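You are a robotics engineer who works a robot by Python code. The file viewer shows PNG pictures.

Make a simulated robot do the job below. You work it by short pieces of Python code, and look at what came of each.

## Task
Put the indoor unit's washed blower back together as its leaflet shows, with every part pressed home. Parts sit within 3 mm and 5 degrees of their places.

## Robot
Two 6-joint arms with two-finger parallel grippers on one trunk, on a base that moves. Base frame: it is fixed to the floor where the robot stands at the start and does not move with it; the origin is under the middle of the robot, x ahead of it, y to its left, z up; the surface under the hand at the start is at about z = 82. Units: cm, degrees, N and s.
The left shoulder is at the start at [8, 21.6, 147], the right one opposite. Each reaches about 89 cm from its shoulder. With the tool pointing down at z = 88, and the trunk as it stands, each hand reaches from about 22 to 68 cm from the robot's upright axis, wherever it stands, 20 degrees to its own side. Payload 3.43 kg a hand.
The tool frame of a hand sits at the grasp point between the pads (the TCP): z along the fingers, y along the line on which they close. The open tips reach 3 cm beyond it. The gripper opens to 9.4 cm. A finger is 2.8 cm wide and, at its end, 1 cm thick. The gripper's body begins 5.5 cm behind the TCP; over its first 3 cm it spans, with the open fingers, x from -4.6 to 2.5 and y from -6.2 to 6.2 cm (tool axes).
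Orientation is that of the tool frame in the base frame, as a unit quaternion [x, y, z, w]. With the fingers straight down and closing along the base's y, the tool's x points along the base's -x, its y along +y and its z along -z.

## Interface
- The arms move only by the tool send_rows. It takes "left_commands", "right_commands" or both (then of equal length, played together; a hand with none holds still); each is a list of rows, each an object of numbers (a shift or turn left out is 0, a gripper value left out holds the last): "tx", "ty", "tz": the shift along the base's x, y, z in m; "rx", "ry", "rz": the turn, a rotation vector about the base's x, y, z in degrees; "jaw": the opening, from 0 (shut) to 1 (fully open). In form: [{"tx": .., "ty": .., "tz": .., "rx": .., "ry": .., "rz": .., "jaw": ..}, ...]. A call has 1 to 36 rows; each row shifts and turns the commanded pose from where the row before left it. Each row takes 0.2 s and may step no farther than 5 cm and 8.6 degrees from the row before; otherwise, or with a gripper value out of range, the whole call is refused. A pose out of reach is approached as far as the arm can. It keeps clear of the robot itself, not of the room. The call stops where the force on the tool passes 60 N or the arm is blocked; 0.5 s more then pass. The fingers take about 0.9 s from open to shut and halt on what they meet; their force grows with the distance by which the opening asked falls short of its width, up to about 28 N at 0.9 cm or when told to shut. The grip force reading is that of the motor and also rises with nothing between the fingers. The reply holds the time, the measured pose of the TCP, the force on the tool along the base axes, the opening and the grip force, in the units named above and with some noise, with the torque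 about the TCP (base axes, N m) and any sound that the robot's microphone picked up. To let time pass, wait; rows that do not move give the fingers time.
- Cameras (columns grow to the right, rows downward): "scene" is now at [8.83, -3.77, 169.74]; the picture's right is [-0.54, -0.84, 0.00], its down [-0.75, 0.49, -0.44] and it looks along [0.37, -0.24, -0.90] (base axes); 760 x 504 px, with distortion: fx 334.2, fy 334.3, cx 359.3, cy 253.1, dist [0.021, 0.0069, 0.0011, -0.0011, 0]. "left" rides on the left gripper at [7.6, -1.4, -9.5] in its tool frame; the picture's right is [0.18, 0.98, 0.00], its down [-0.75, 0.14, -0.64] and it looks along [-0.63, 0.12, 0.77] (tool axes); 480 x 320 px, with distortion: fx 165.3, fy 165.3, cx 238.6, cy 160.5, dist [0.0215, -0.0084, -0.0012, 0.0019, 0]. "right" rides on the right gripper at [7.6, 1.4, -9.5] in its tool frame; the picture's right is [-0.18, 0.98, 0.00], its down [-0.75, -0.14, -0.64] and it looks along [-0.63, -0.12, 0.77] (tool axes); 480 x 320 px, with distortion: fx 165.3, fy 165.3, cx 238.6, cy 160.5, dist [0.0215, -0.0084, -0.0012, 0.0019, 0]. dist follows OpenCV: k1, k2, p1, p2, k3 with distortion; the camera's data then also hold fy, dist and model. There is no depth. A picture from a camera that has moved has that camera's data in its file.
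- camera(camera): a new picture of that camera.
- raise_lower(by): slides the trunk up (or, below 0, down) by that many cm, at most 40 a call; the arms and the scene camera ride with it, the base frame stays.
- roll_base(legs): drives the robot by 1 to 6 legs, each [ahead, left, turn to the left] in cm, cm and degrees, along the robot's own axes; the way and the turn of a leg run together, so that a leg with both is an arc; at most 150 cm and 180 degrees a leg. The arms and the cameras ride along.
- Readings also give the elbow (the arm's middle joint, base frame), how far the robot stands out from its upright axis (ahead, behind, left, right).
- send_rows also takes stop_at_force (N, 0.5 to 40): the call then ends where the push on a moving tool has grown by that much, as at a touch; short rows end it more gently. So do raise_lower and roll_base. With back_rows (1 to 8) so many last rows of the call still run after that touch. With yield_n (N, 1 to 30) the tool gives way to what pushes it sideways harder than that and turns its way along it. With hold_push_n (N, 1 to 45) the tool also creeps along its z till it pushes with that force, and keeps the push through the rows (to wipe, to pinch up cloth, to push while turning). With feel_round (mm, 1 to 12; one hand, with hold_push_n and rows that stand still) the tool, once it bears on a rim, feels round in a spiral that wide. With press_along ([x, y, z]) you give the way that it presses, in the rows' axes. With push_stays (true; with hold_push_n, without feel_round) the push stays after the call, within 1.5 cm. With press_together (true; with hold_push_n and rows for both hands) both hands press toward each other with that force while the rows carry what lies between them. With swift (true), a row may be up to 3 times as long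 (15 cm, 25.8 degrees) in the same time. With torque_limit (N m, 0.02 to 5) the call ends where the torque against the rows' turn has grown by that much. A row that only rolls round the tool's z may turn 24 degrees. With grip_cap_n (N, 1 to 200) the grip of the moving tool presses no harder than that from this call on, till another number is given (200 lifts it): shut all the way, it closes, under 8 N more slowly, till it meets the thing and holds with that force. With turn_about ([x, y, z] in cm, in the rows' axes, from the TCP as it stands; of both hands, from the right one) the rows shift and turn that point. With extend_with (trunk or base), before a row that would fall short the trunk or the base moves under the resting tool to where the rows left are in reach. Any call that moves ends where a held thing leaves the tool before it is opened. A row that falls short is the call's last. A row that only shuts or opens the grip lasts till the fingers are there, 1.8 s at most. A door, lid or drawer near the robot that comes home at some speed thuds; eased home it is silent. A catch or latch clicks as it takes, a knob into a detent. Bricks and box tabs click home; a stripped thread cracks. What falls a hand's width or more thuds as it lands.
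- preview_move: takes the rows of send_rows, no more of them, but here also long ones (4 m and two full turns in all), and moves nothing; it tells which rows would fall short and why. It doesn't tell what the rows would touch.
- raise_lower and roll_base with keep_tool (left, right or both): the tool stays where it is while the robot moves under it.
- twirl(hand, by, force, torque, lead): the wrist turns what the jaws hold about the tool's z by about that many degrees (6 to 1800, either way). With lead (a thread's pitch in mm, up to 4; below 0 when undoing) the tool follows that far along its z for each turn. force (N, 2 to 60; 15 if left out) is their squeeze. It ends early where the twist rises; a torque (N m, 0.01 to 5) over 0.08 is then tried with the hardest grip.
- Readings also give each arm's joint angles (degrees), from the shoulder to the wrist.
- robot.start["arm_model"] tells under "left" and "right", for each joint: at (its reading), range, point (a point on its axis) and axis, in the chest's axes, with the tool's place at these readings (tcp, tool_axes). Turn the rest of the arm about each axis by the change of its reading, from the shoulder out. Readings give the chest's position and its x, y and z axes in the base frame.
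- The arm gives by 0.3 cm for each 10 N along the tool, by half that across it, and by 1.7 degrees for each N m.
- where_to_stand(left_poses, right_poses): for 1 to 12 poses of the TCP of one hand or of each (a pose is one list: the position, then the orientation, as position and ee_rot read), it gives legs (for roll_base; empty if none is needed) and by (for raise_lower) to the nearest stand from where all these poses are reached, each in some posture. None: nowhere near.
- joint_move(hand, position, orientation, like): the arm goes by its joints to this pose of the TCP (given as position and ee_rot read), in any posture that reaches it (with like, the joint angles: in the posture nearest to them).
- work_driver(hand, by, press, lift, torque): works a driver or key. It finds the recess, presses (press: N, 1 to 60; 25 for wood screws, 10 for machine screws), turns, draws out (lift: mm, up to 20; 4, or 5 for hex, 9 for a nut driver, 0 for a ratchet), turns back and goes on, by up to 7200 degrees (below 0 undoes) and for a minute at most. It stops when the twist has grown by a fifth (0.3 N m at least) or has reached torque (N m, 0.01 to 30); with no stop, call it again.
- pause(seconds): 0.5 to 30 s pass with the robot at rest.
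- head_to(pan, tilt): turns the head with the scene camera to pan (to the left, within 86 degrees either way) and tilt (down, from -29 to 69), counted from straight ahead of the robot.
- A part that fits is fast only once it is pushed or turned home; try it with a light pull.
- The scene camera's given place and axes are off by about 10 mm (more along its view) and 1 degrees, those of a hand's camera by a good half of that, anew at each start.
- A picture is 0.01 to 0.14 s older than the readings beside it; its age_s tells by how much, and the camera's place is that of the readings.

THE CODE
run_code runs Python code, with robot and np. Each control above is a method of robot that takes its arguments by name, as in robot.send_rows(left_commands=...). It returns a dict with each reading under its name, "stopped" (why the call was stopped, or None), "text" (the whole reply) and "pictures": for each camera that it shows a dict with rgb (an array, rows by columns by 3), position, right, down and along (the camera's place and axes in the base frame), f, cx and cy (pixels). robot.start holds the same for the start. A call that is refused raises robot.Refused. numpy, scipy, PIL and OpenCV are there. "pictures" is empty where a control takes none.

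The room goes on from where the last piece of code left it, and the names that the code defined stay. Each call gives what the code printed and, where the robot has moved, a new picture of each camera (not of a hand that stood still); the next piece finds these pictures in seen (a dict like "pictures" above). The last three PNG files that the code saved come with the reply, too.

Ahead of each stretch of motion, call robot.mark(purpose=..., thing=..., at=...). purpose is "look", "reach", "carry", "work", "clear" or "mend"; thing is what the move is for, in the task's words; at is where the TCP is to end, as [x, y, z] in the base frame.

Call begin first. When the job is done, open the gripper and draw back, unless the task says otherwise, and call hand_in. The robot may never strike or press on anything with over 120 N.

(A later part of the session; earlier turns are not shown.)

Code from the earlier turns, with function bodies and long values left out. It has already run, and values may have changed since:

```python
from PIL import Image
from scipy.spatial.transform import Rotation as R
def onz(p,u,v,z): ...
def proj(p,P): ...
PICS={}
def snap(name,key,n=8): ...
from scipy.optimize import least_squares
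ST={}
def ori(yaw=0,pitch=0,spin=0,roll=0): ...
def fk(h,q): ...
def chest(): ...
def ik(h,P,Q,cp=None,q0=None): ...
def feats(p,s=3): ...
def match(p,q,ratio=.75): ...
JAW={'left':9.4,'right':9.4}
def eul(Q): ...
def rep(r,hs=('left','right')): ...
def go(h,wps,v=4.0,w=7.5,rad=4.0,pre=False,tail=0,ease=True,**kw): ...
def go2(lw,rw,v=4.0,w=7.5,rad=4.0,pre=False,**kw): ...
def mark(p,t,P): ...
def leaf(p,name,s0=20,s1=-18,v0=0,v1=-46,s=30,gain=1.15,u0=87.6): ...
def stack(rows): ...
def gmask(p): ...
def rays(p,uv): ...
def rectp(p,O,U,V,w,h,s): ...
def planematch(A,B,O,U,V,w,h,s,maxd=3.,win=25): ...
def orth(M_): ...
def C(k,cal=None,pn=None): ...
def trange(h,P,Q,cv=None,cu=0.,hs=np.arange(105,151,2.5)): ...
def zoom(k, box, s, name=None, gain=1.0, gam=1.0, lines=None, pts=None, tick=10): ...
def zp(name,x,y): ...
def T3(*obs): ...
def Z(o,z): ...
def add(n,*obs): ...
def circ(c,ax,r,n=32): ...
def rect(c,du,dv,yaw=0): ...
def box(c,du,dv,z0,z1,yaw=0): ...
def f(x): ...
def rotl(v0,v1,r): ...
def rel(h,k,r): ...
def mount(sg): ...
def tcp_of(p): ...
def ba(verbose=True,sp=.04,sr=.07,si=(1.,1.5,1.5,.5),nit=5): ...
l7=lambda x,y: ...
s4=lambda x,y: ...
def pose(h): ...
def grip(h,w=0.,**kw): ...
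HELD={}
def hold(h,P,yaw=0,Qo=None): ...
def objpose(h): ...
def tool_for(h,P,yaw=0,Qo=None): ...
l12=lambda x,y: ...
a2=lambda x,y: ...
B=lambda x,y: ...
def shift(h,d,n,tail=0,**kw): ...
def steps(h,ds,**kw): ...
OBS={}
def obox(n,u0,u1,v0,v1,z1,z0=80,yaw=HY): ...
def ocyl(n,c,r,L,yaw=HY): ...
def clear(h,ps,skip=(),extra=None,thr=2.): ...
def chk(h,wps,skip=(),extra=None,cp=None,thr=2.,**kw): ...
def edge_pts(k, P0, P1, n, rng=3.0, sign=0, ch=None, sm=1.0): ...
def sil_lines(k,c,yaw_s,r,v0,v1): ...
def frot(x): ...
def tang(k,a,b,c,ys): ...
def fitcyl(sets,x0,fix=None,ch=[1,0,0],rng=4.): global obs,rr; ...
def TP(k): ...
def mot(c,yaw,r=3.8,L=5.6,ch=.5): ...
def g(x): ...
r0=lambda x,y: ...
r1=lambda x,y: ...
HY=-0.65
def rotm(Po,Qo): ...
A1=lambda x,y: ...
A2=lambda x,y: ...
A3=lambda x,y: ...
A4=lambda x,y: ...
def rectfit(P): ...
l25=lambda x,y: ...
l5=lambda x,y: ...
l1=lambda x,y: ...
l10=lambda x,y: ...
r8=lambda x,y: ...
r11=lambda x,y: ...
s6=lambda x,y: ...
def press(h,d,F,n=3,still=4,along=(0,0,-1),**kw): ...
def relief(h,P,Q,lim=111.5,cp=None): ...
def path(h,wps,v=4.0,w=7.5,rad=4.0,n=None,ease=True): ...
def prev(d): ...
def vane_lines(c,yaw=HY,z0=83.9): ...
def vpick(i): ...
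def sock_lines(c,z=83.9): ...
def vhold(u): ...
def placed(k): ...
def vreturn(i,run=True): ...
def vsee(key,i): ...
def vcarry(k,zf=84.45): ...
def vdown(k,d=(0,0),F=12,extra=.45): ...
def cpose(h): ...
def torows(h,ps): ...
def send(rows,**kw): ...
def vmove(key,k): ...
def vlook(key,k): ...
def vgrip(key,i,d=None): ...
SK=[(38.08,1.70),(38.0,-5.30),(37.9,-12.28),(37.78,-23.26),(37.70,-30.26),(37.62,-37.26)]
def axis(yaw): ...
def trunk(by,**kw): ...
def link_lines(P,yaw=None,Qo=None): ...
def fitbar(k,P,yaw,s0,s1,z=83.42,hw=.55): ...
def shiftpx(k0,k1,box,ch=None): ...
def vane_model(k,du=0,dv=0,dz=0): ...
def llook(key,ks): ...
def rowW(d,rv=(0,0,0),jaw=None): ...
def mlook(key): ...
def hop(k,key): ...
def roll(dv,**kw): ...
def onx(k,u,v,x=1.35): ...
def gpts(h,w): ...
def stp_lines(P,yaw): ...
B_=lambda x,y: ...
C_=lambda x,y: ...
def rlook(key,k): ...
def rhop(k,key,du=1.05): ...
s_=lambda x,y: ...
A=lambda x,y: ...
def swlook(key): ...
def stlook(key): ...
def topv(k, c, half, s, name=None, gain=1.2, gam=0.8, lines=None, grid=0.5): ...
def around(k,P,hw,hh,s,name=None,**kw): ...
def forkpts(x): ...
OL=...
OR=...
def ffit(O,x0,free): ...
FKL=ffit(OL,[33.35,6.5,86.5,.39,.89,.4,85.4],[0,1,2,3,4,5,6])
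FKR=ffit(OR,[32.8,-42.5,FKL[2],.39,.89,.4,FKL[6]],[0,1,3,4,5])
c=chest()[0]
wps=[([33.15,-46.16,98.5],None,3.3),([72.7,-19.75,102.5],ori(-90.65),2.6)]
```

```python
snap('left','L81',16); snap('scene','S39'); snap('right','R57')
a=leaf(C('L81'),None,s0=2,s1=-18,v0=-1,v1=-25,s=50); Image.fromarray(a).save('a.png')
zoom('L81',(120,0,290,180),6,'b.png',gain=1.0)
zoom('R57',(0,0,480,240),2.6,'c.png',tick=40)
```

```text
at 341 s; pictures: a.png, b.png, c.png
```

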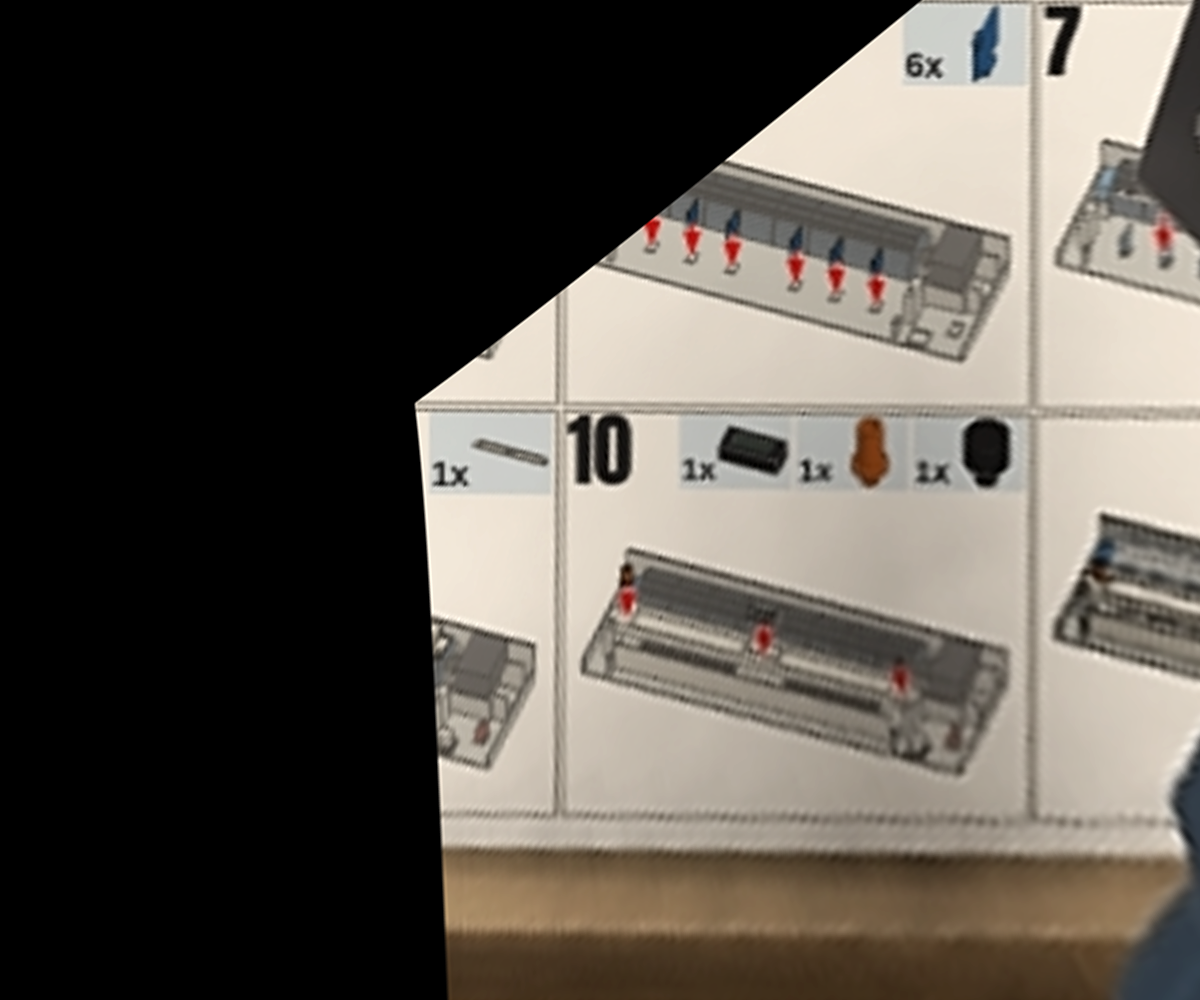

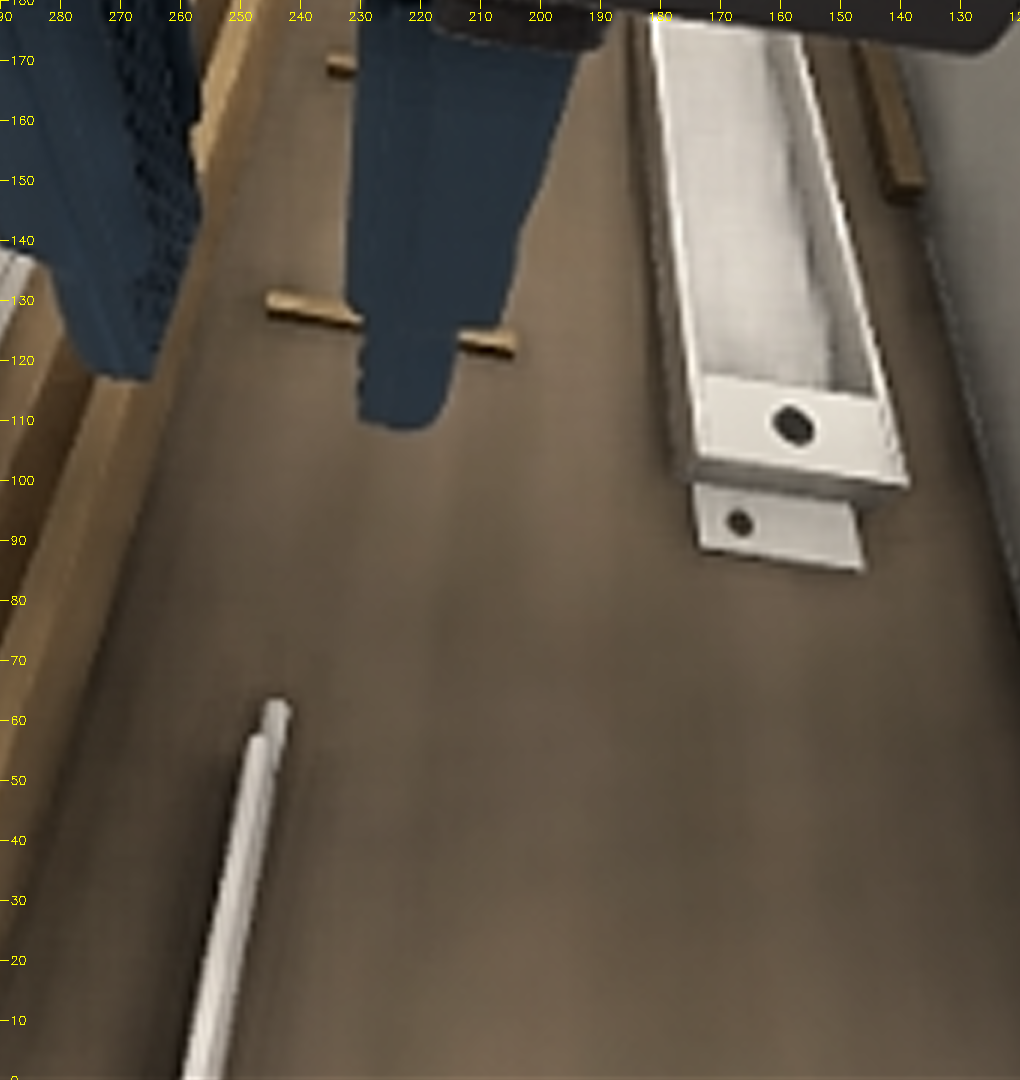

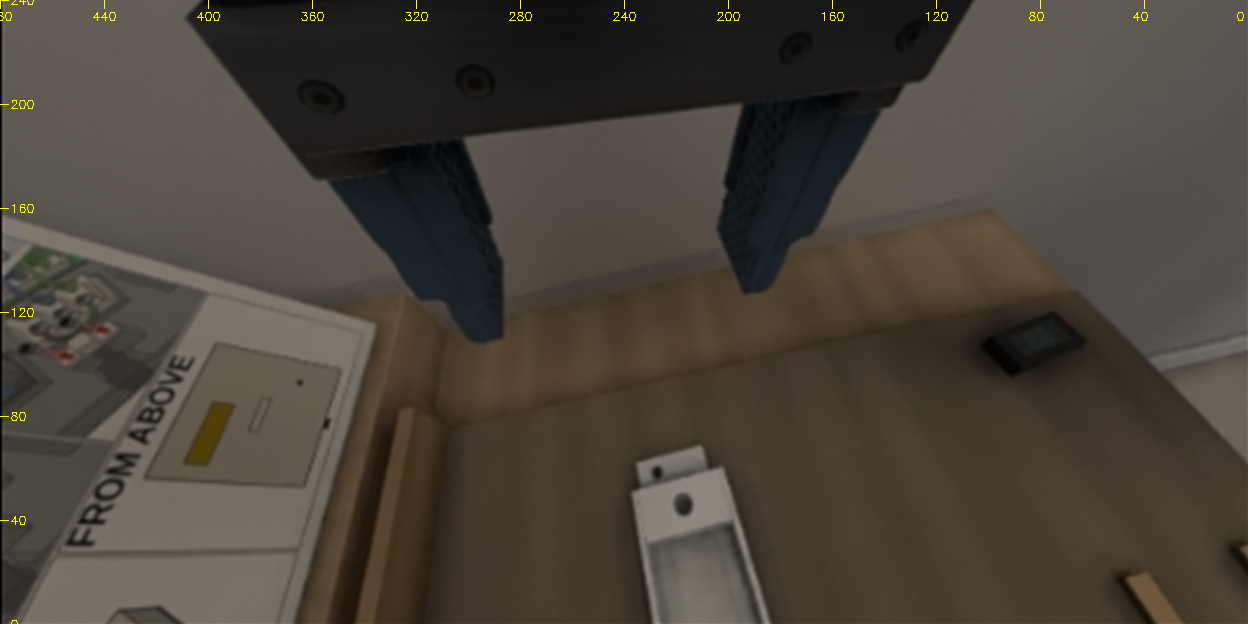

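```python
print(Z(zp('b.png',258,737),88.65),Z(zp('b.png',277,701),84.8))
print('Rtop',T3(('L5',345.6,106),('L6',360.6,91.3),('L7',389,157.8),zp('b.png',258,737)))
print('panL tab hole',Z(zp('b.png',740,522),83.55),'big',Z(zp('b.png',793,425),85.2))
PANL=dict(tab=zp('b.png',740,522),big=zp('b.png',793,425),c1=zp('b.png',699,547),c2=zp('b.png',864,570),b1=zp('b.png',697,457),b2=zp('b.png',909,486))
PANR=dict(tab=zp('c.png',657,472),big=zp('c.png',683,504))
mark('reach','louver',[72.7,7.85,102.6])
r=roll(27.4)
```

```text
[ 72.53 -16.09  88.65] [ 72.5  -17.46  84.8 ]
Rtop (array([ 72.54, -16.11,  88.54]), [[-0.1, 0.0], [-0.0, 0.1], [0.2, -0.2], [0.0, 0.1]])
panL tab hole [ 60.66 -24.3   83.55] big [ 59.51 -26.66  85.2 ]
t 344.0 stopped: None
  left [ 72.77   7.91 102.62] ypr [-90.8   0.3   0. ] F [-0.2 -0.6  1.2] M [ 0.03 -0.03  0.01] w 2.64 gf 0.0 q [-1.9, 49.0, 0.0, 51.0, 0.3, -100.0, -88.3]
  right [ 60.48 -50.19 106.26] ypr [-89.    3.6   9. ] F [-0.4  0.2  1.4] M [-0.04 -0.02 -0.03] w 7.5 gf 0.0 q [19.0, 28.6, 0.0, 94.2, -0.2, -113.3, 69.1]
chest [  3.15 -10.92 142.26] [1.15, -11.31, -11.2]
at 344 s; pictures: scene, right, left
```

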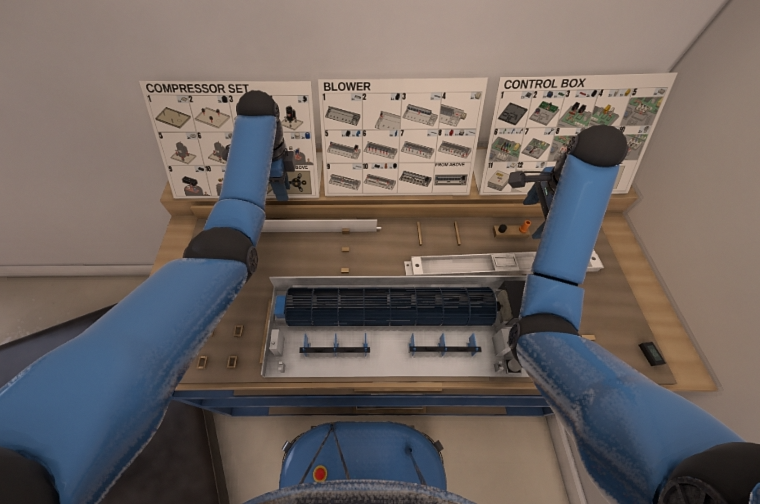

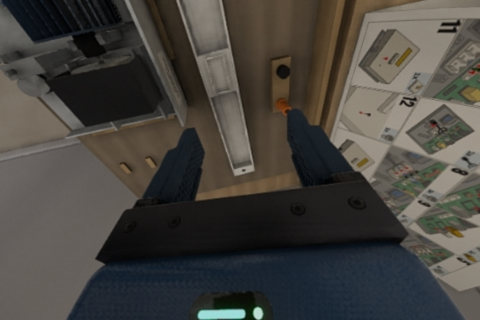

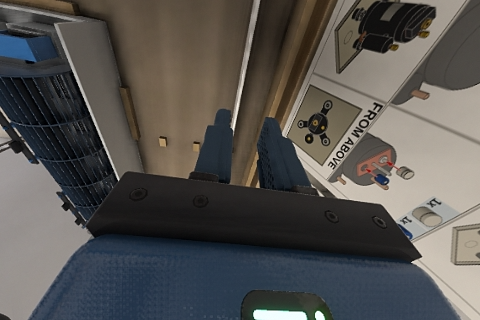

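```python
snap('left','L82'); snap('scene','S40',16); snap('right','R58')
mark('reach','louver',[72.77,7.9,93.2])
r=trunk(-9.4)
snap('left','L83'); snap('right','R59'); snap('scene','S41')
LV=np.array([[72.5,-16.12,88.6],[72.97,31.87,88.6]])
zoom('L83',(190,0,310,190),5.5,'a.png',lines=[LV])
zoom('L82',(190,0,310,190),5.5,'b.png',lines=[LV])
print(pose('left')[0],eul(pose('left')[1]))
```

```text
t 345.7 stopped: None
  left [72.73  7.59 93.32] ypr [-90.8   0.2   0.1] F [-0.7 -0.3  0.4] M [0.03 0.01 0.01] w 2.64 gf 0.1 q [-1.9, 49.1, 0.0, 51.0, 0.3, -100.0, -88.2]
  right [ 60.41 -50.59  96.75] ypr [-89.    3.4   8.9] F [1.  0.7 0. ] M [ 0.   -0.01  0.02] w 7.5 gf 0.2 q [19.1, 28.6, 0.0, 94.4, -0.2, -113.4, 69.1]
chest [  2.96 -11.01 132.86]
[72.73325768  7.59297843 93.31666217] [-90.8   0.2   0.1]
at 346 s; pictures: scene, right, left, a.png, b.png
```

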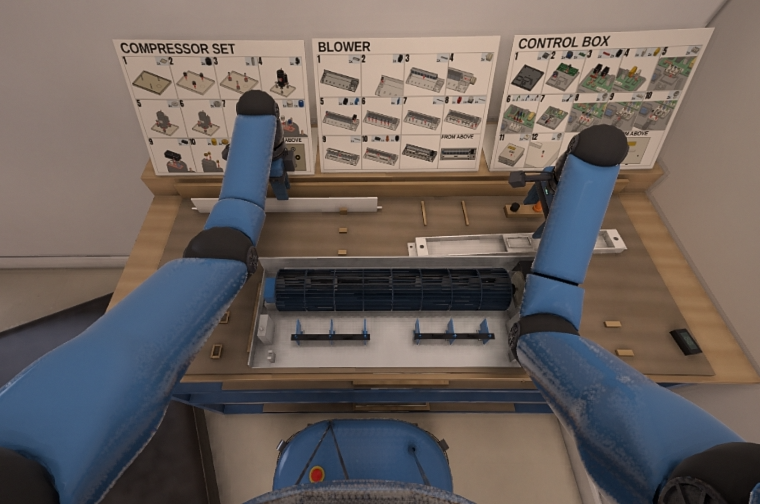

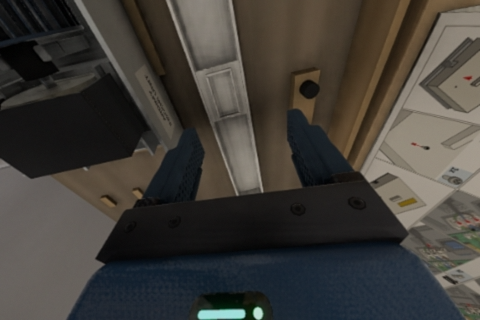

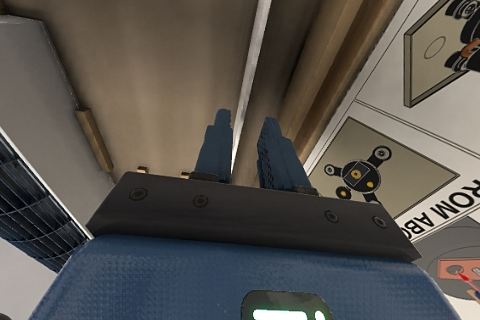

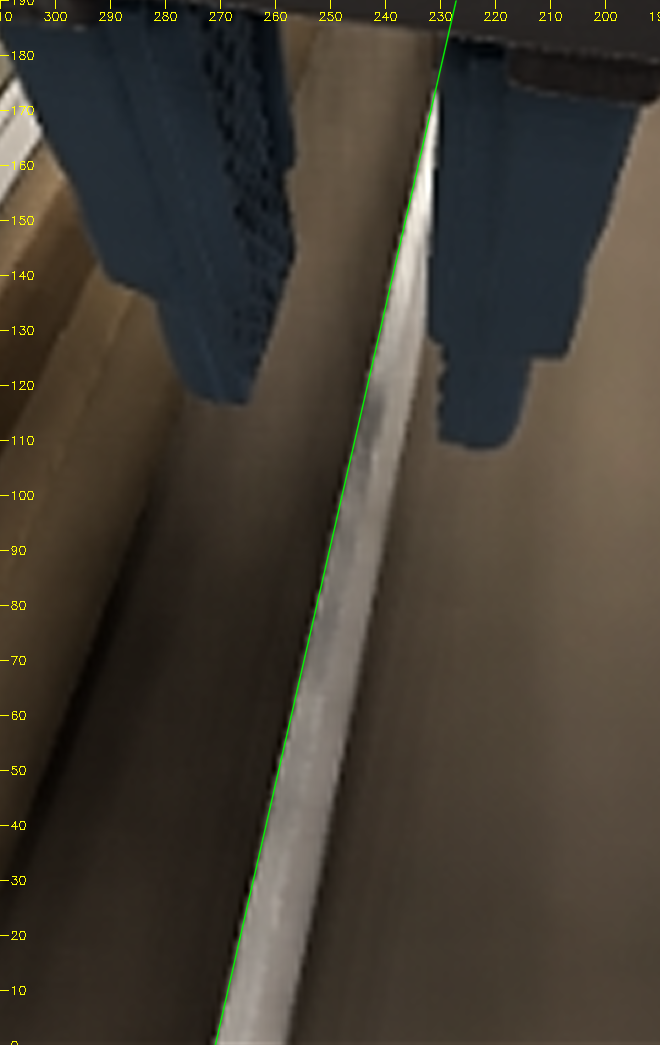

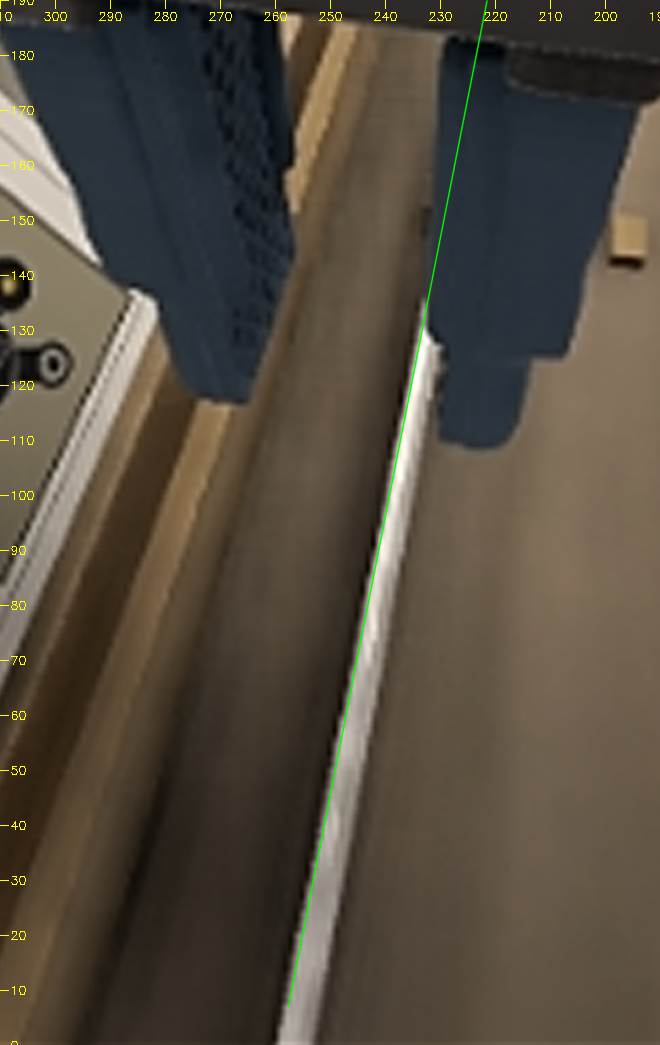

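```python
def edgeu(k,u_at,vs,z,sign,rng=3.,n=25):
    P0=[u_at(vs[0]),vs[0],z]; P1=[u_at(vs[1]),vs[1],z]
    E=edge_pts(k,P0,P1,n,rng,sign); X=np.array([onz(C(k),e[1],e[2],z) for e in E]); a=np.polyfit(X[:,1],X[:,0],1)
    return a,np.std(X[:,0]-np.polyval(a,X[:,1])),len(X)
for k,vs in (('L83',(2,15)),('L82',(-3,15)),('L81',(-15.5,-11))):
    for nm,off,z in (('far top',0,88.6),('near bottom',-.3,83.2)):
        for sg in (1,-1):
            try:
                a,s,n=edgeu(k,lambda v:72.73+off+(v-7.85)*.0098,vs,z,sg,2.5); print(k,nm,sg,'u@7.85 %.2f yaw %.2f sd %.3f n %d'%(np.polyval(a,7.85),-np.degrees(a[0]),s,n))
            except Exception as e: pass
print(ST['robot x, y, heading'],chest()[0],pose('left')[0])
print(ik('left',[72.58,7.85,89.2],ori(-90.55)))
```

```text
L83 far top 1 u@7.85 72.79 yaw -1.62 sd 0.138 n 20
L83 far top -1 u@7.85 72.74 yaw -0.73 sd 0.012 n 25
L83 near bottom 1 u@7.85 72.36 yaw -0.38 sd 0.030 n 25
L83 near bottom -1 u@7.85 72.24 yaw 0.76 sd 0.175 n 18
L82 far top 1 u@7.85 72.62 yaw -0.41 sd 0.205 n 25
L82 far top -1 u@7.85 72.84 yaw 0.20 sd 0.083 n 25
L82 near bottom 1 u@7.85 72.45 yaw -0.35 sd 0.107 n 23
L82 near bottom -1 u@7.85 72.17 yaw 0.46 sd 0.167 n 21
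L81 far top 1 u@7.85 72.56 yaw -0.57 sd 0.014 n 23
L81 far top -1 u@7.85 72.90 yaw -0.50 sd 0.013 n 23
L81 near bottom 1 u@7.85 72.64 yaw -0.83 sd 0.015 n 24
L81 near bottom -1 u@7.85 72.63 yaw -1.57 sd 0.057 n 24
[1.15, -11.34, -11.3] [  2.95564684 -11.01120574 132.86      ] [72.73325768  7.59297843 93.31666217]
(array([ -1.9,  48.5,   0. ,  44.7,  -0. , -93.2, -88.1]), 0.0, array([ 40.7,   9.2, 111.6]))
at 346 s; pictures: none, as the robot has not moved
```

```python
mark('reach','louver',[72.57,7.87,89.2])
r=go('left',[([72.57,7.87,89.2],ori(-90.55),1.8)],v=1.6)
r=grip('left',0)
snap('left','L84'); snap('scene','S42',16)
print(pose('left')[0],eul(pose('left')[1]))
```

```text
meas-cmd left [0.06 0.12 0.09] [-0.2  0.1  0.3]
t 347.0 stopped: None
  left [72.63  7.99 89.29] ypr [-90.3   0.2  -0.1] F [-0.2  0.9  0.5] M [-0.01 -0.   -0.03] w 1.74 gf 0.1 q [-1.7, 48.6, 0.0, 44.9, 0.3, -93.6, -88.0]
  >> left joints allow a turn about the tool's z of: [80.0, -260.0]
  meas-cmd left [0.08 0.1  0.05] [-0.2  0.1  0.2]
t 347.7 stopped: None
  left [72.65  7.97 89.25] ypr [-90.3   0.2  -0.1] F [-0.4  0.6 -0.6] M [ 0.04  0.02 -0.06] w 0.31 gf 27.6 q [-1.7, 48.7, 0.0, 44.6, 0.3, -93.4, -88.0]
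  >> left joints allow a turn about the tool's z of: [80.0, -260.0]
[72.65420488  7.97085211 89.25113626] [-90.3   0.2  -0.1]
at 348 s; pictures: scene, left
```

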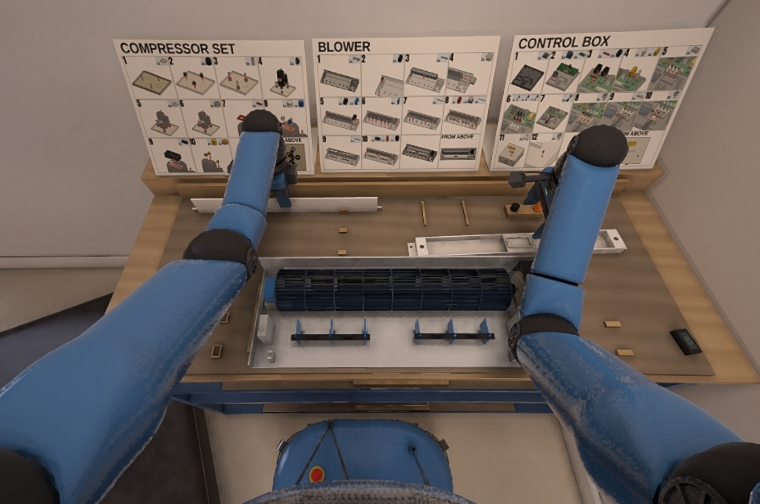

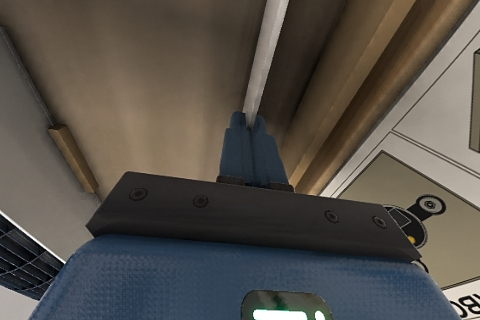

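```python
Pt,Qt=pose('left'); hold('left',[Pt[0],7.88,84.75],eul(Qt)[0]+90)
LOUV=np.array([[0,v,z] for v in np.linspace(-24,24,25) for z in(-1.6,3.9)]+[[0,-25.35,0],[0,25.35,0]])
FC=np.array([(FKL[0]+FKR[0])/2,(FKL[1]+FKR[1]-.1)/2]); print(FC)
mark('carry','louver',[72.65,7.97,102.5])
r=trunk(13.2)
P,Q=tool_for('left',[FC[0],FC[1],88.9],-.7); print(P,eul(Q))
wps=[([P[0]+3,P[1]+1.5,102.3],Q),(P+[0,0,6],Q),(P,Q)]
wps=[([P[0]+.5,P[1]+.3,102.],Q),(P,Q)]
chk('left',wps,extra=LOUV,v=[4.5,2.5],rad=3.5,skip=('louver',))
print([eul(x[1]).tolist() for x in path('left',wps,[4.5,2.5],rad=3.5)])
```

```text
[ 33.10925939 -17.73485486]
t 349.9 stopped: None
  left [ 72.61   7.86 102.37] ypr [-90.3   0.2  -0.2] F [-0.3 -0.2 -0.4] M [-0.01  0.02 -0.01] w 0.3 gf 27.9 q [-1.6, 48.6, 0.0, 44.6, 0.3, -93.3, -88.0]
  right [ 60.42 -50.46 109.81] ypr [-88.9   3.6   8.9] F [-0.1  0.1 -0.3] M [0.03 0.03 0.02] w 7.5 gf 0.1 q [19.1, 28.5, 0.0, 94.3, -0.2, -113.3, 69.1]
  meas-cmd left [ 0.04 -0.01 -0.03]
chest [  3.05 -11.22 146.11]
[ 33.10989365 -17.64400496  93.40113626] [-90.7   0.2  -0.1]
left 15 rows; short: [] end q [ -51.2    0.1    0.   103.8    0.2 -103.8  -38.9] clear {'rotor': (1.81, 7, 'held'), 'forkR': (0.88, 14, 'held'), 'forkL': (0.6, 14, 'held')}
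[[-90.3, 0.2, -0.1], [-90.4, 0.2, -0.1], [-90.4, 0.2, -0.1], [-90.5, 0.2, -0.1], [-90.5, 0.4, 0.6], [-90.6, 1.2, 2.7], [-90.7, 2.1, 4.2], [-90.7, 3.0, 4.9], [-90.8, 3.8, 5.0], [-90.9, 4.5, 4.8], [-90.9, 4.4, 3.8], [-90.7, 1.5, 1.0], [-90.7, 0.2, -0.1], [-90.7, 0.2, -0.1], [-90.7, 0.2, -0.1]]
at 350 s; pictures: scene, right, left
```

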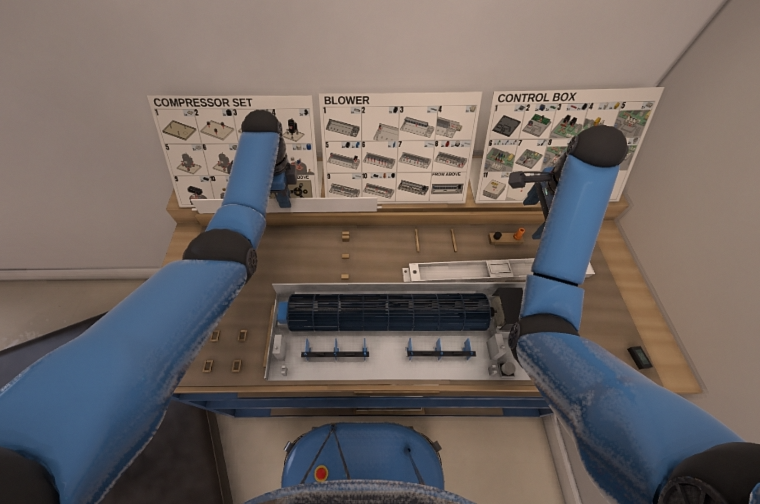

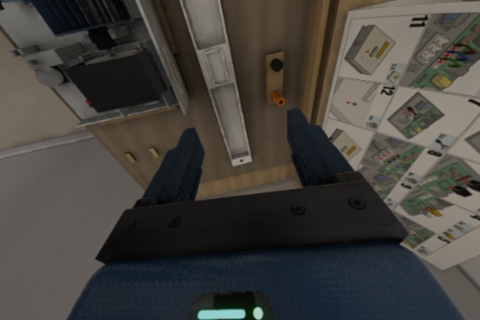

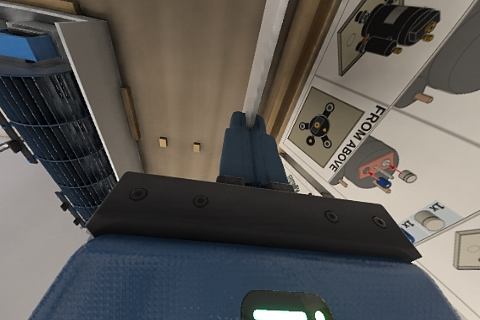

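```python
Ry=lambda a:R.from_euler('y',-a,degrees=True)
wps=[([53,-5,102.3],Ry(5)*Q),([41,-13,102.],Ry(9)*Q),([P[0]+.2,P[1],99],Ry(4)*Q),(P,Q)]
vv=[4.5,4.2,3.5,2.2]
chk('left',wps,extra=LOUV,v=vv,rad=3.5,skip=('louver',),thr=3)
ps=path('left',wps,vv,rad=3.5); print([round(float(x[1].apply([1,0,0])[2])*25,1) for x in ps])
mark('carry','louver',P)
r=go('left',wps,v=vv,rad=3.5,tail=1)
snap('left','L85'); snap('scene','S43',24); snap('right','R60')
Po,Qo=objpose('left'); print(Po.round(2),Qo.as_euler('ZYX',degrees=True).round(2))
```

```text
left 15 rows; short: [] end q [ -51.2    0.1    0.   103.8    0.2 -103.8  -38.9] clear {'rotor': (2.56, 7, 'held'), 'pegL': (2.53, 11, 'held'), 'postL': (2.06, 13, 'held'), 'postR': (2.29, 14, 'held'), 'link2': (2.3, 13, 'held'), 'link1': (2.4, 13, 'held'), 'p0': (2.3, 14, 'held'), 'p1': (2.39, 14, 'held'), 'p2': (2.4, 14, 'held'), 'p3': (2.37, 14, 'held'), 'p4': (2.27, 14, 'held'), 'p5': (2.37, 14, 'held'), 'forkR': (0.88, 14, 'held'), 'forkL': (0.6, 14, 'held'), 'stepper': (2.87, 14, 'held')}
[-0.1, -0.1, -0.1, -0.1, -0.1, -0.0, -0.0, -0.0, -0.0, -0.0, -0.0, -0.1, -0.1, -0.1, -0.1]
  meas-cmd left [0.22 0.29 0.27] [-0.  -0.1 -0.1]
t 353.6 stopped: None
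  left [ 33.33 -17.35  93.68] ypr [-90.8   0.2  -0. ] F [-0.5 -0.4 -1.7] M [-0.02 -0.01  0.03] w 0.3 gf 28.0 q [-50.9, 0.2, 0.0, 104.3, 0.1, -104.3, -39.1]
  >> left joints allow a turn about the tool's z of: [130.0, -210.0]
[ 33.33 -17.44  89.17] [-0.75 -0.09 -0.02]
at 354 s; pictures: scene, left
```

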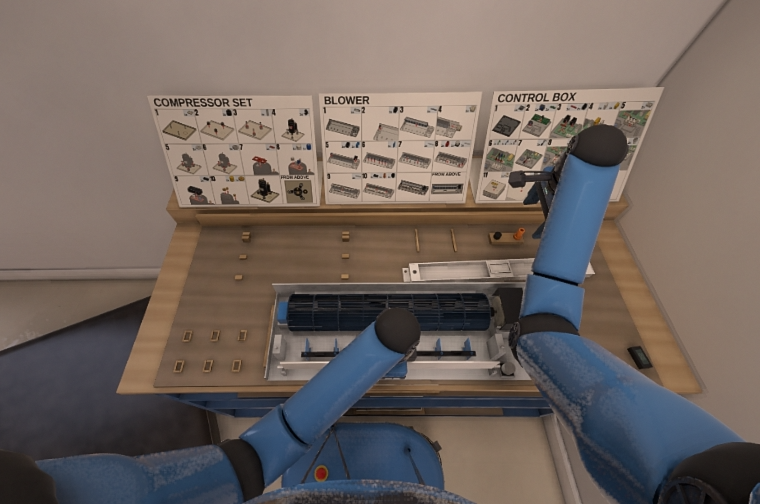

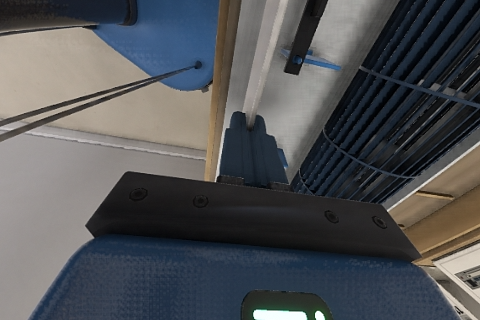

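```python
def louv_lines(Po,Qo):
    return [Po+Qo.apply([[0,-24.02,-1.6],[0,-24.02,3.9],[0,24.02,3.9],[0,24.02,-1.6],[0,-24.02,-1.6]]),Po+Qo.apply([[0,24.02,0],[0,25.35,0]]),Po+Qo.apply([[0,-24.02,0],[0,-25.35,0]])]
def fork_lines(x):
    D=forkpts(x); return [[D[k] for k in('Flt','Frt','frt','flt','Flt')],[D[k] for k in('Nlt','Nrt','nrt','nlt','Nlt')]]
LL=louv_lines(Po,Qo)+fork_lines(FKL)+fork_lines(FKR)
im=[]
for F in (FKL,FKR):
    im.append([around('S43',[F[0],F[1],87.5],16,14,14,'x',gain=1.3),around('S43',[F[0],F[1],87.5],16,14,14,'x',gain=1.3,lines=LL),around('S40',[F[0],F[1],87.5],16,14,14,'x',gain=1.3,lines=fork_lines(F))])
Image.fromarray(stack(im)).save('a.png')
print(SK)
zoom('L85',(190,0,360,190),5.5,'b.png',gain=1.1,lines=louv_lines(Po,Qo))
```

```text
[(38.08, 1.7), (38.0, -5.3), (37.9, -12.28), (37.97, -23.27), (37.89, -30.28), (37.82, -37.3)]
at 354 s; pictures: a.png, b.png
```

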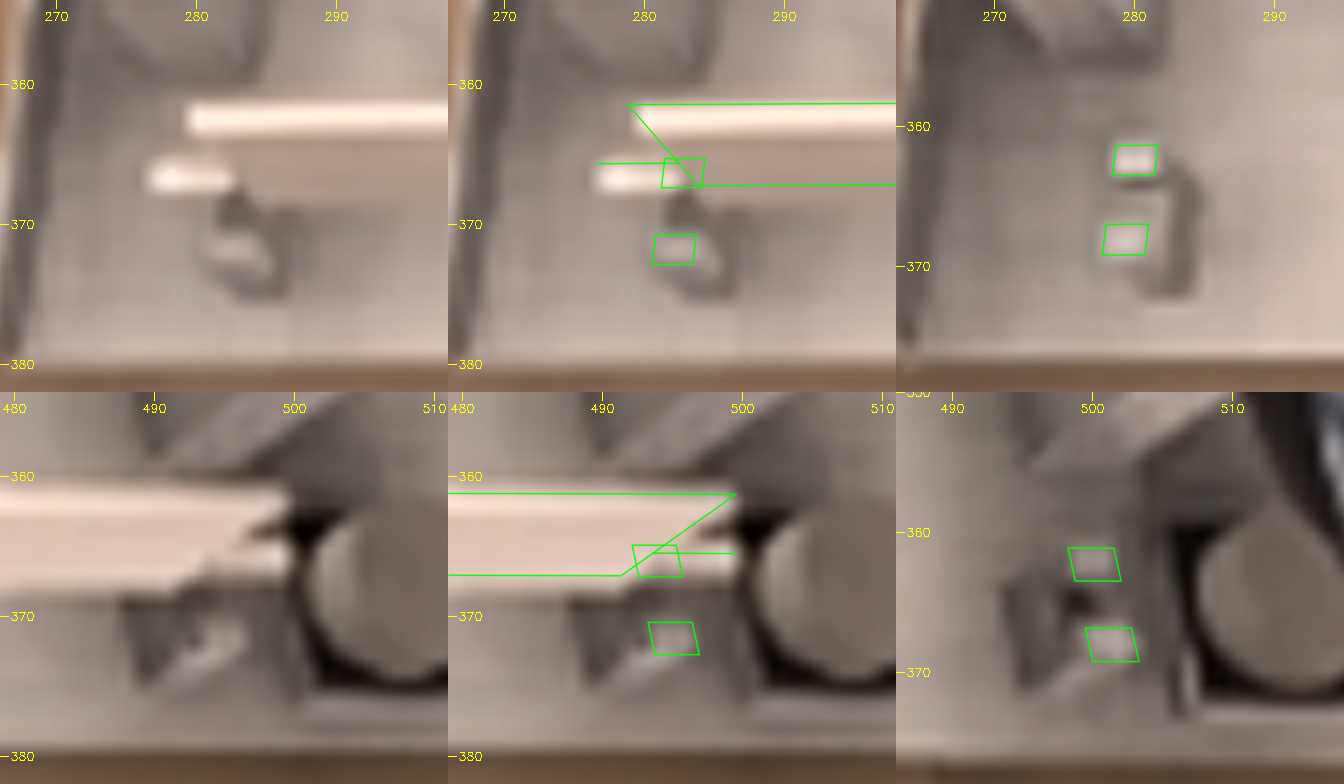

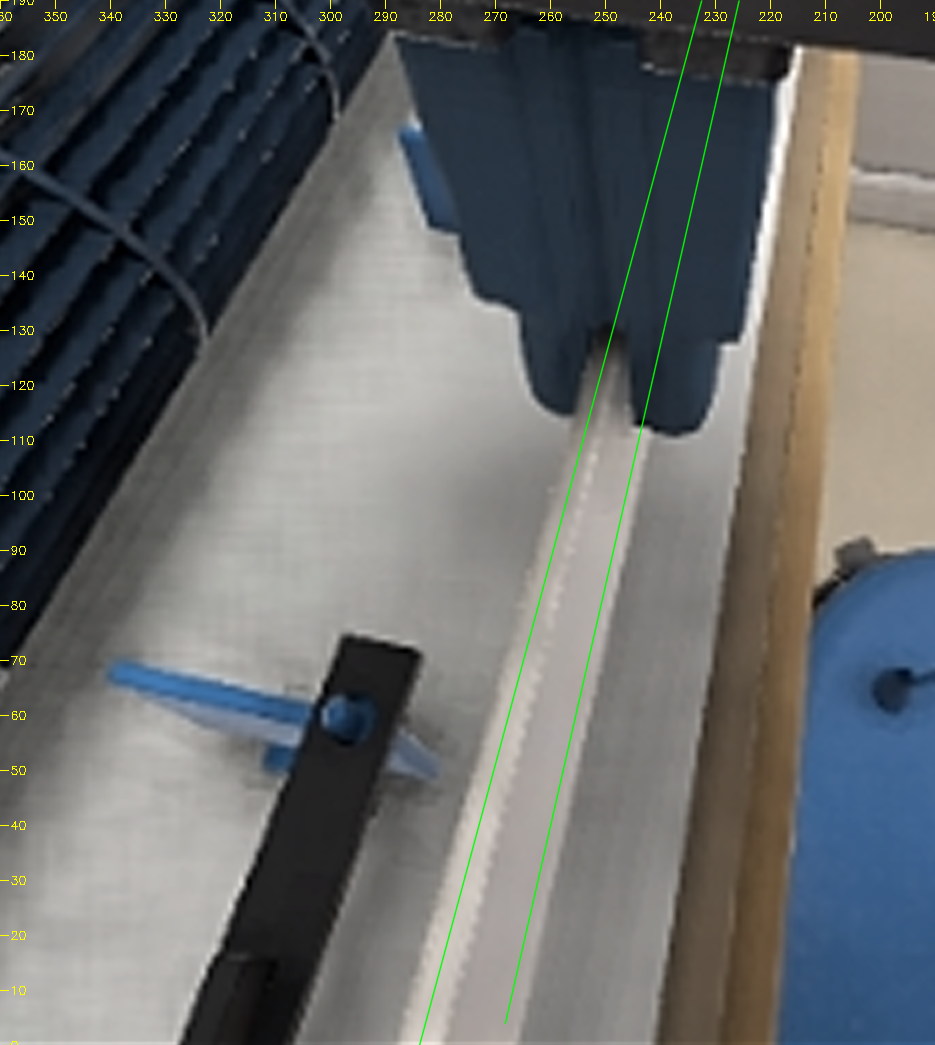

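```python
tH=np.tan(np.radians(.65))
def frontedge(k,vs,u0=31.1):
    best=None
    for sg in (1,-1):
        E=edge_pts(k,[u0+(vs[0]+17.7)*tH,vs[0],83.55],[u0+(vs[1]+17.7)*tH,vs[1],83.55],30,5.,sg,ch=[0,0,1])
        if len(E)>5:
            m=np.median([e[3] for e in E])
            if best is None or m>best[0]: best=(m,E)
    if best is None: return None
    X=np.array([onz(C(k),e[1],e[2],83.55) for e in best[1]]); a=np.polyfit(X[:,1],X[:,0],1); r_=X[:,0]-np.polyval(a,X[:,1]); g=np.abs(r_)<2*r_.std()+1e-3; a=np.polyfit(X[g,1],X[g,0],1)
    return a,r_[g].std(),g.sum(),X[:,1].min(),X[:,1].max()
for k,vs,vq in (('L85',(-24,-9),-17.5),('L54',(-50,-25),-42.45),('L55',(-50,-25),-42.45),('L80',(-53,-32),-42.45),('L79',(-53,-32),-42.45),('R54',(-54,-40),-42.45),('L59',(-6,9),7.),('L36',(-10,10),7.),('L37',(-10,10),7.),('L40',(-15,8),7.),('L34',(0,10),7.)):
    o=frontedge(k,vs)
    if o: print(k,'u@%.1f = %.2f yaw %.2f sd %.3f n %d v %.0f..%.0f'%(vq,np.polyval(o[0],vq),-np.degrees(o[0][0]),*o[1:]),C(k)['position'].round(1))
for k in ('L54','L55'): ffit([o for o in OR if o[0]=='f'+k],FKR,[0,1])
for k in ('L34','L36','L37','L40','L59','L71'): ffit([o for o in OL if o[0]=='l'+k],FKL,[0,1])
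for nm,off,z,sg in (('far top',.15,Po[2]+3.87,-1),('near top',-.15,Po[2]+3.87,-1),('near bottom',-.15,Po[2]-1.6,-1)):
    a,s,n=edgeu('L85',lambda v:Po[0]+off+(v-Po[1])*.013,(-15,-9.5),z,sg if nm!='far top' else 1,2.); print(nm,'u %.2f yaw %.2f sd %.3f n %d'%(np.polyval(a,Po[1]),-np.degrees(a[0]),s,n))
print('pin p2',Z(zp('b.png',343,717),88.7))
```

```text
L85 u@-17.5 = 31.49 yaw -0.63 sd 0.015 n 26 v -24..-10 [ 31.6 -10.4 103.3]
L54 u@-42.5 = 31.07 yaw -0.64 sd 0.007 n 18 v -41..-25 [ 31.1 -39.   99.4]
L55 u@-42.5 = 30.99 yaw -0.69 sd 0.005 n 19 v -41..-25 [ 31.1 -39.   98.4]
L80 u@-42.5 = 31.00 yaw -0.71 sd 0.023 n 27 v -53..-32 [ 26.2 -47.9  97.4]
L79 u@-42.5 = 31.05 yaw -0.78 sd 0.034 n 28 v -53..-32 [ 26.  -48.   97.8]
R54 u@-42.5 = 31.05 yaw -0.56 sd 0.008 n 29 v -54..-40 [ 28.9 -49.9  98.4]
L59 u@7.0 = 31.66 yaw -0.56 sd 0.017 n 28 v -6..9 [ 36.8   8.8 101.3]
L36 u@7.0 = 31.50 yaw -0.60 sd 0.029 n 19 v -3..10 [31.4 -0.5 99.3]
L37 u@7.0 = 31.54 yaw -0.66 sd 0.095 n 17 v -2..10 [31.6  0.  98.6]
L40 u@7.0 = 31.59 yaw -0.63 sd 0.029 n 21 v -9..8 [31.7 -7.  99.3]
L34 u@7.0 = 31.68 yaw -0.48 sd 0.005 n 23 v 2..10 [28.7 17.2 98.1]
[ 32.86 -42.33  86.82   0.36   0.87   0.36  85.92] rms 0.5 {'fL54': [-0.0, -0.0]}
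[ 32.76 -42.45  86.82   0.36   0.87   0.36  85.92] rms 0.37 {'fL55': [0.0, 0.0]}
[33.46  6.98 86.82  0.38  0.85  0.34 85.92] rms 0.51 {'lL34': [-0.0, -0.0]}
[33.31  6.96 86.82  0.38  0.85  0.34 85.92] rms 0.4 {'lL36': [0.0, -0.0]}
[33.48  7.05 86.82  0.38  0.85  0.34 85.92] rms 0.62 {'lL37': [-0.0, -0.0]}
[33.39  7.07 86.82  0.38  0.85  0.34 85.92] rms 0.57 {'lL40': [0.0, 0.0]}
[33.45  7.27 86.82  0.38  0.85  0.34 85.92] rms 1.85 {'lL59': [-0.0, -0.6]}
[33.41  6.8  86.82  0.38  0.85  0.34 85.92] rms 0.25 {'lL71': [0.0, -0.0]}
far top u 33.45 yaw -1.98 sd 0.090 n 12
near top u 33.23 yaw -0.73 sd 0.044 n 19
near bottom u 33.07 yaw -2.15 sd 0.108 n 24
pin p2 [ 36.4  -12.05  88.7 ]
at 354 s; pictures: none, as the robot has not moved
```

```python
mark('carry','louver',[33.28,-17.52,92.0])
r=send({'left':[rowW((0,-.08,-.35)),rowW((0,-.02,-.45)),rowW((0,0,-.45)),rowW((0,0,-.3)),rowW((0,0,0))]},stop_at_force=3)
def lvlook(lk,sk):
    snap('left',lk); snap('scene',sk,24); Pt,Qt=tcp_of(C(lk)); t,q=HELD['left']; Po=Pt+Qt.apply(t); Qo=Qt*q
    o=frontedge(lk,(-24,-9)); print('louver',Po.round(2),Qo.as_euler('ZYX',degrees=True).round(2),'slot u %.2f yaw %.2f'%(np.polyval(o[0],Po[1])+1.79,-np.degrees(o[0][0])))
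    LL=louv_lines(Po-[.17,.1,0],Qo)+fork_lines(FKL)+fork_lines(FKR)
    Image.fromarray(stack([[around(sk,[F[0],F[1],87.5],16,12,18,'x',gain=1.3),around(sk,[F[0],F[1],87.5],16,12,18,'x',gain=1.3,lines=LL)] for F in (FKL,FKR)])).save('a.png')
lvlook('L86','S44')
```

```text
meas-cmd left [0.12 0.08 0.13] [0.2 0.  0.1]
t 354.7 stopped: None
  left [ 33.23 -17.66  91.98] ypr [-90.6   0.   -0.1] F [ 0.  -0.7 -0.6] M [-0.01  0.02  0.01] w 0.3 gf 27.8 q [-51.2, 0.2, 0.0, 101.2, 0.1, -101.3, -38.8]
  >> left joints allow a turn about the tool's z of: [130.0, -210.0]
louver [ 32.81 -18.54  87.73] [-0.26  0.13 -0.18] slot u 33.15 yaw -0.47
at 355 s; pictures: scene, left, a.png
```

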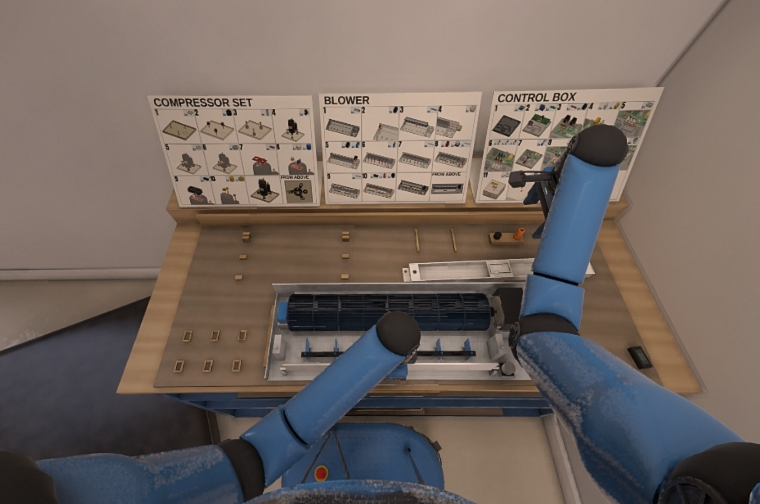

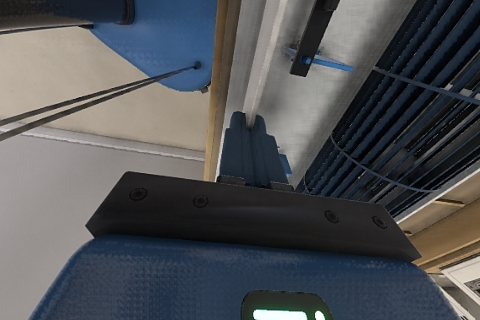

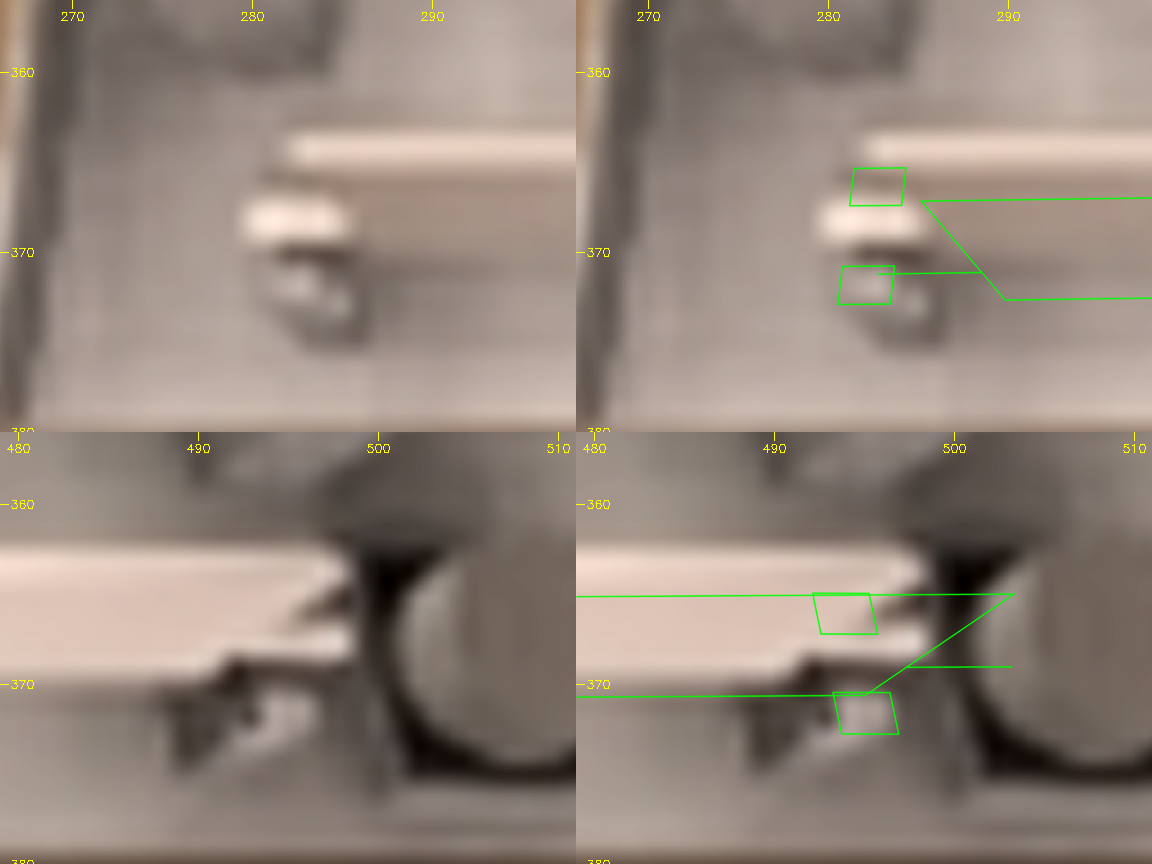

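```python
def lvlook(lk,sk,new=True):
    if new: snap('left',lk); snap('scene',sk,24)
    Pt,Qt=tcp_of(PICS[lk]); t,q=HELD['left']; Po=Pt+Qt.apply(t); Qo=Qt*q
    o=frontedge(lk,(-24,-9)); print('louver',Po.round(2),Qo.as_euler('ZYX',degrees=True).round(2),'slot u %.2f yaw %.2f'%(np.polyval(o[0],Po[1])+1.79,-np.degrees(o[0][0])))
    Pi=np.array([(FKL[0]+FKR[0])/2,-17.72,Po[2]]); LL=louv_lines(Pi,R.from_euler('z',-.67,degrees=True))+fork_lines(FKL)+fork_lines(FKR)
    Image.fromarray(stack([[around(sk,[F[0],F[1],87.5],16,12,18,'x',gain=1.3),around(sk,[F[0],F[1],87.5],16,12,18,'x',gain=1.3,lines=LL)] for F in (FKL,FKR)])).save('a.png')
lvlook('L86','S44',False); lvlook('L85','S43',False); lvlook('L86','S44',False)
```

```text
louver [ 33.23 -17.74  87.48] [-0.6   0.03  0.15] slot u 33.15 yaw -0.47
louver [ 33.33 -17.44  89.17] [-0.75 -0.09 -0.02] slot u 33.28 yaw -0.63
louver [ 33.23 -17.74  87.48] [-0.6   0.03  0.15] slot u 33.15 yaw -0.47
at 355 s; pictures: a.png
```

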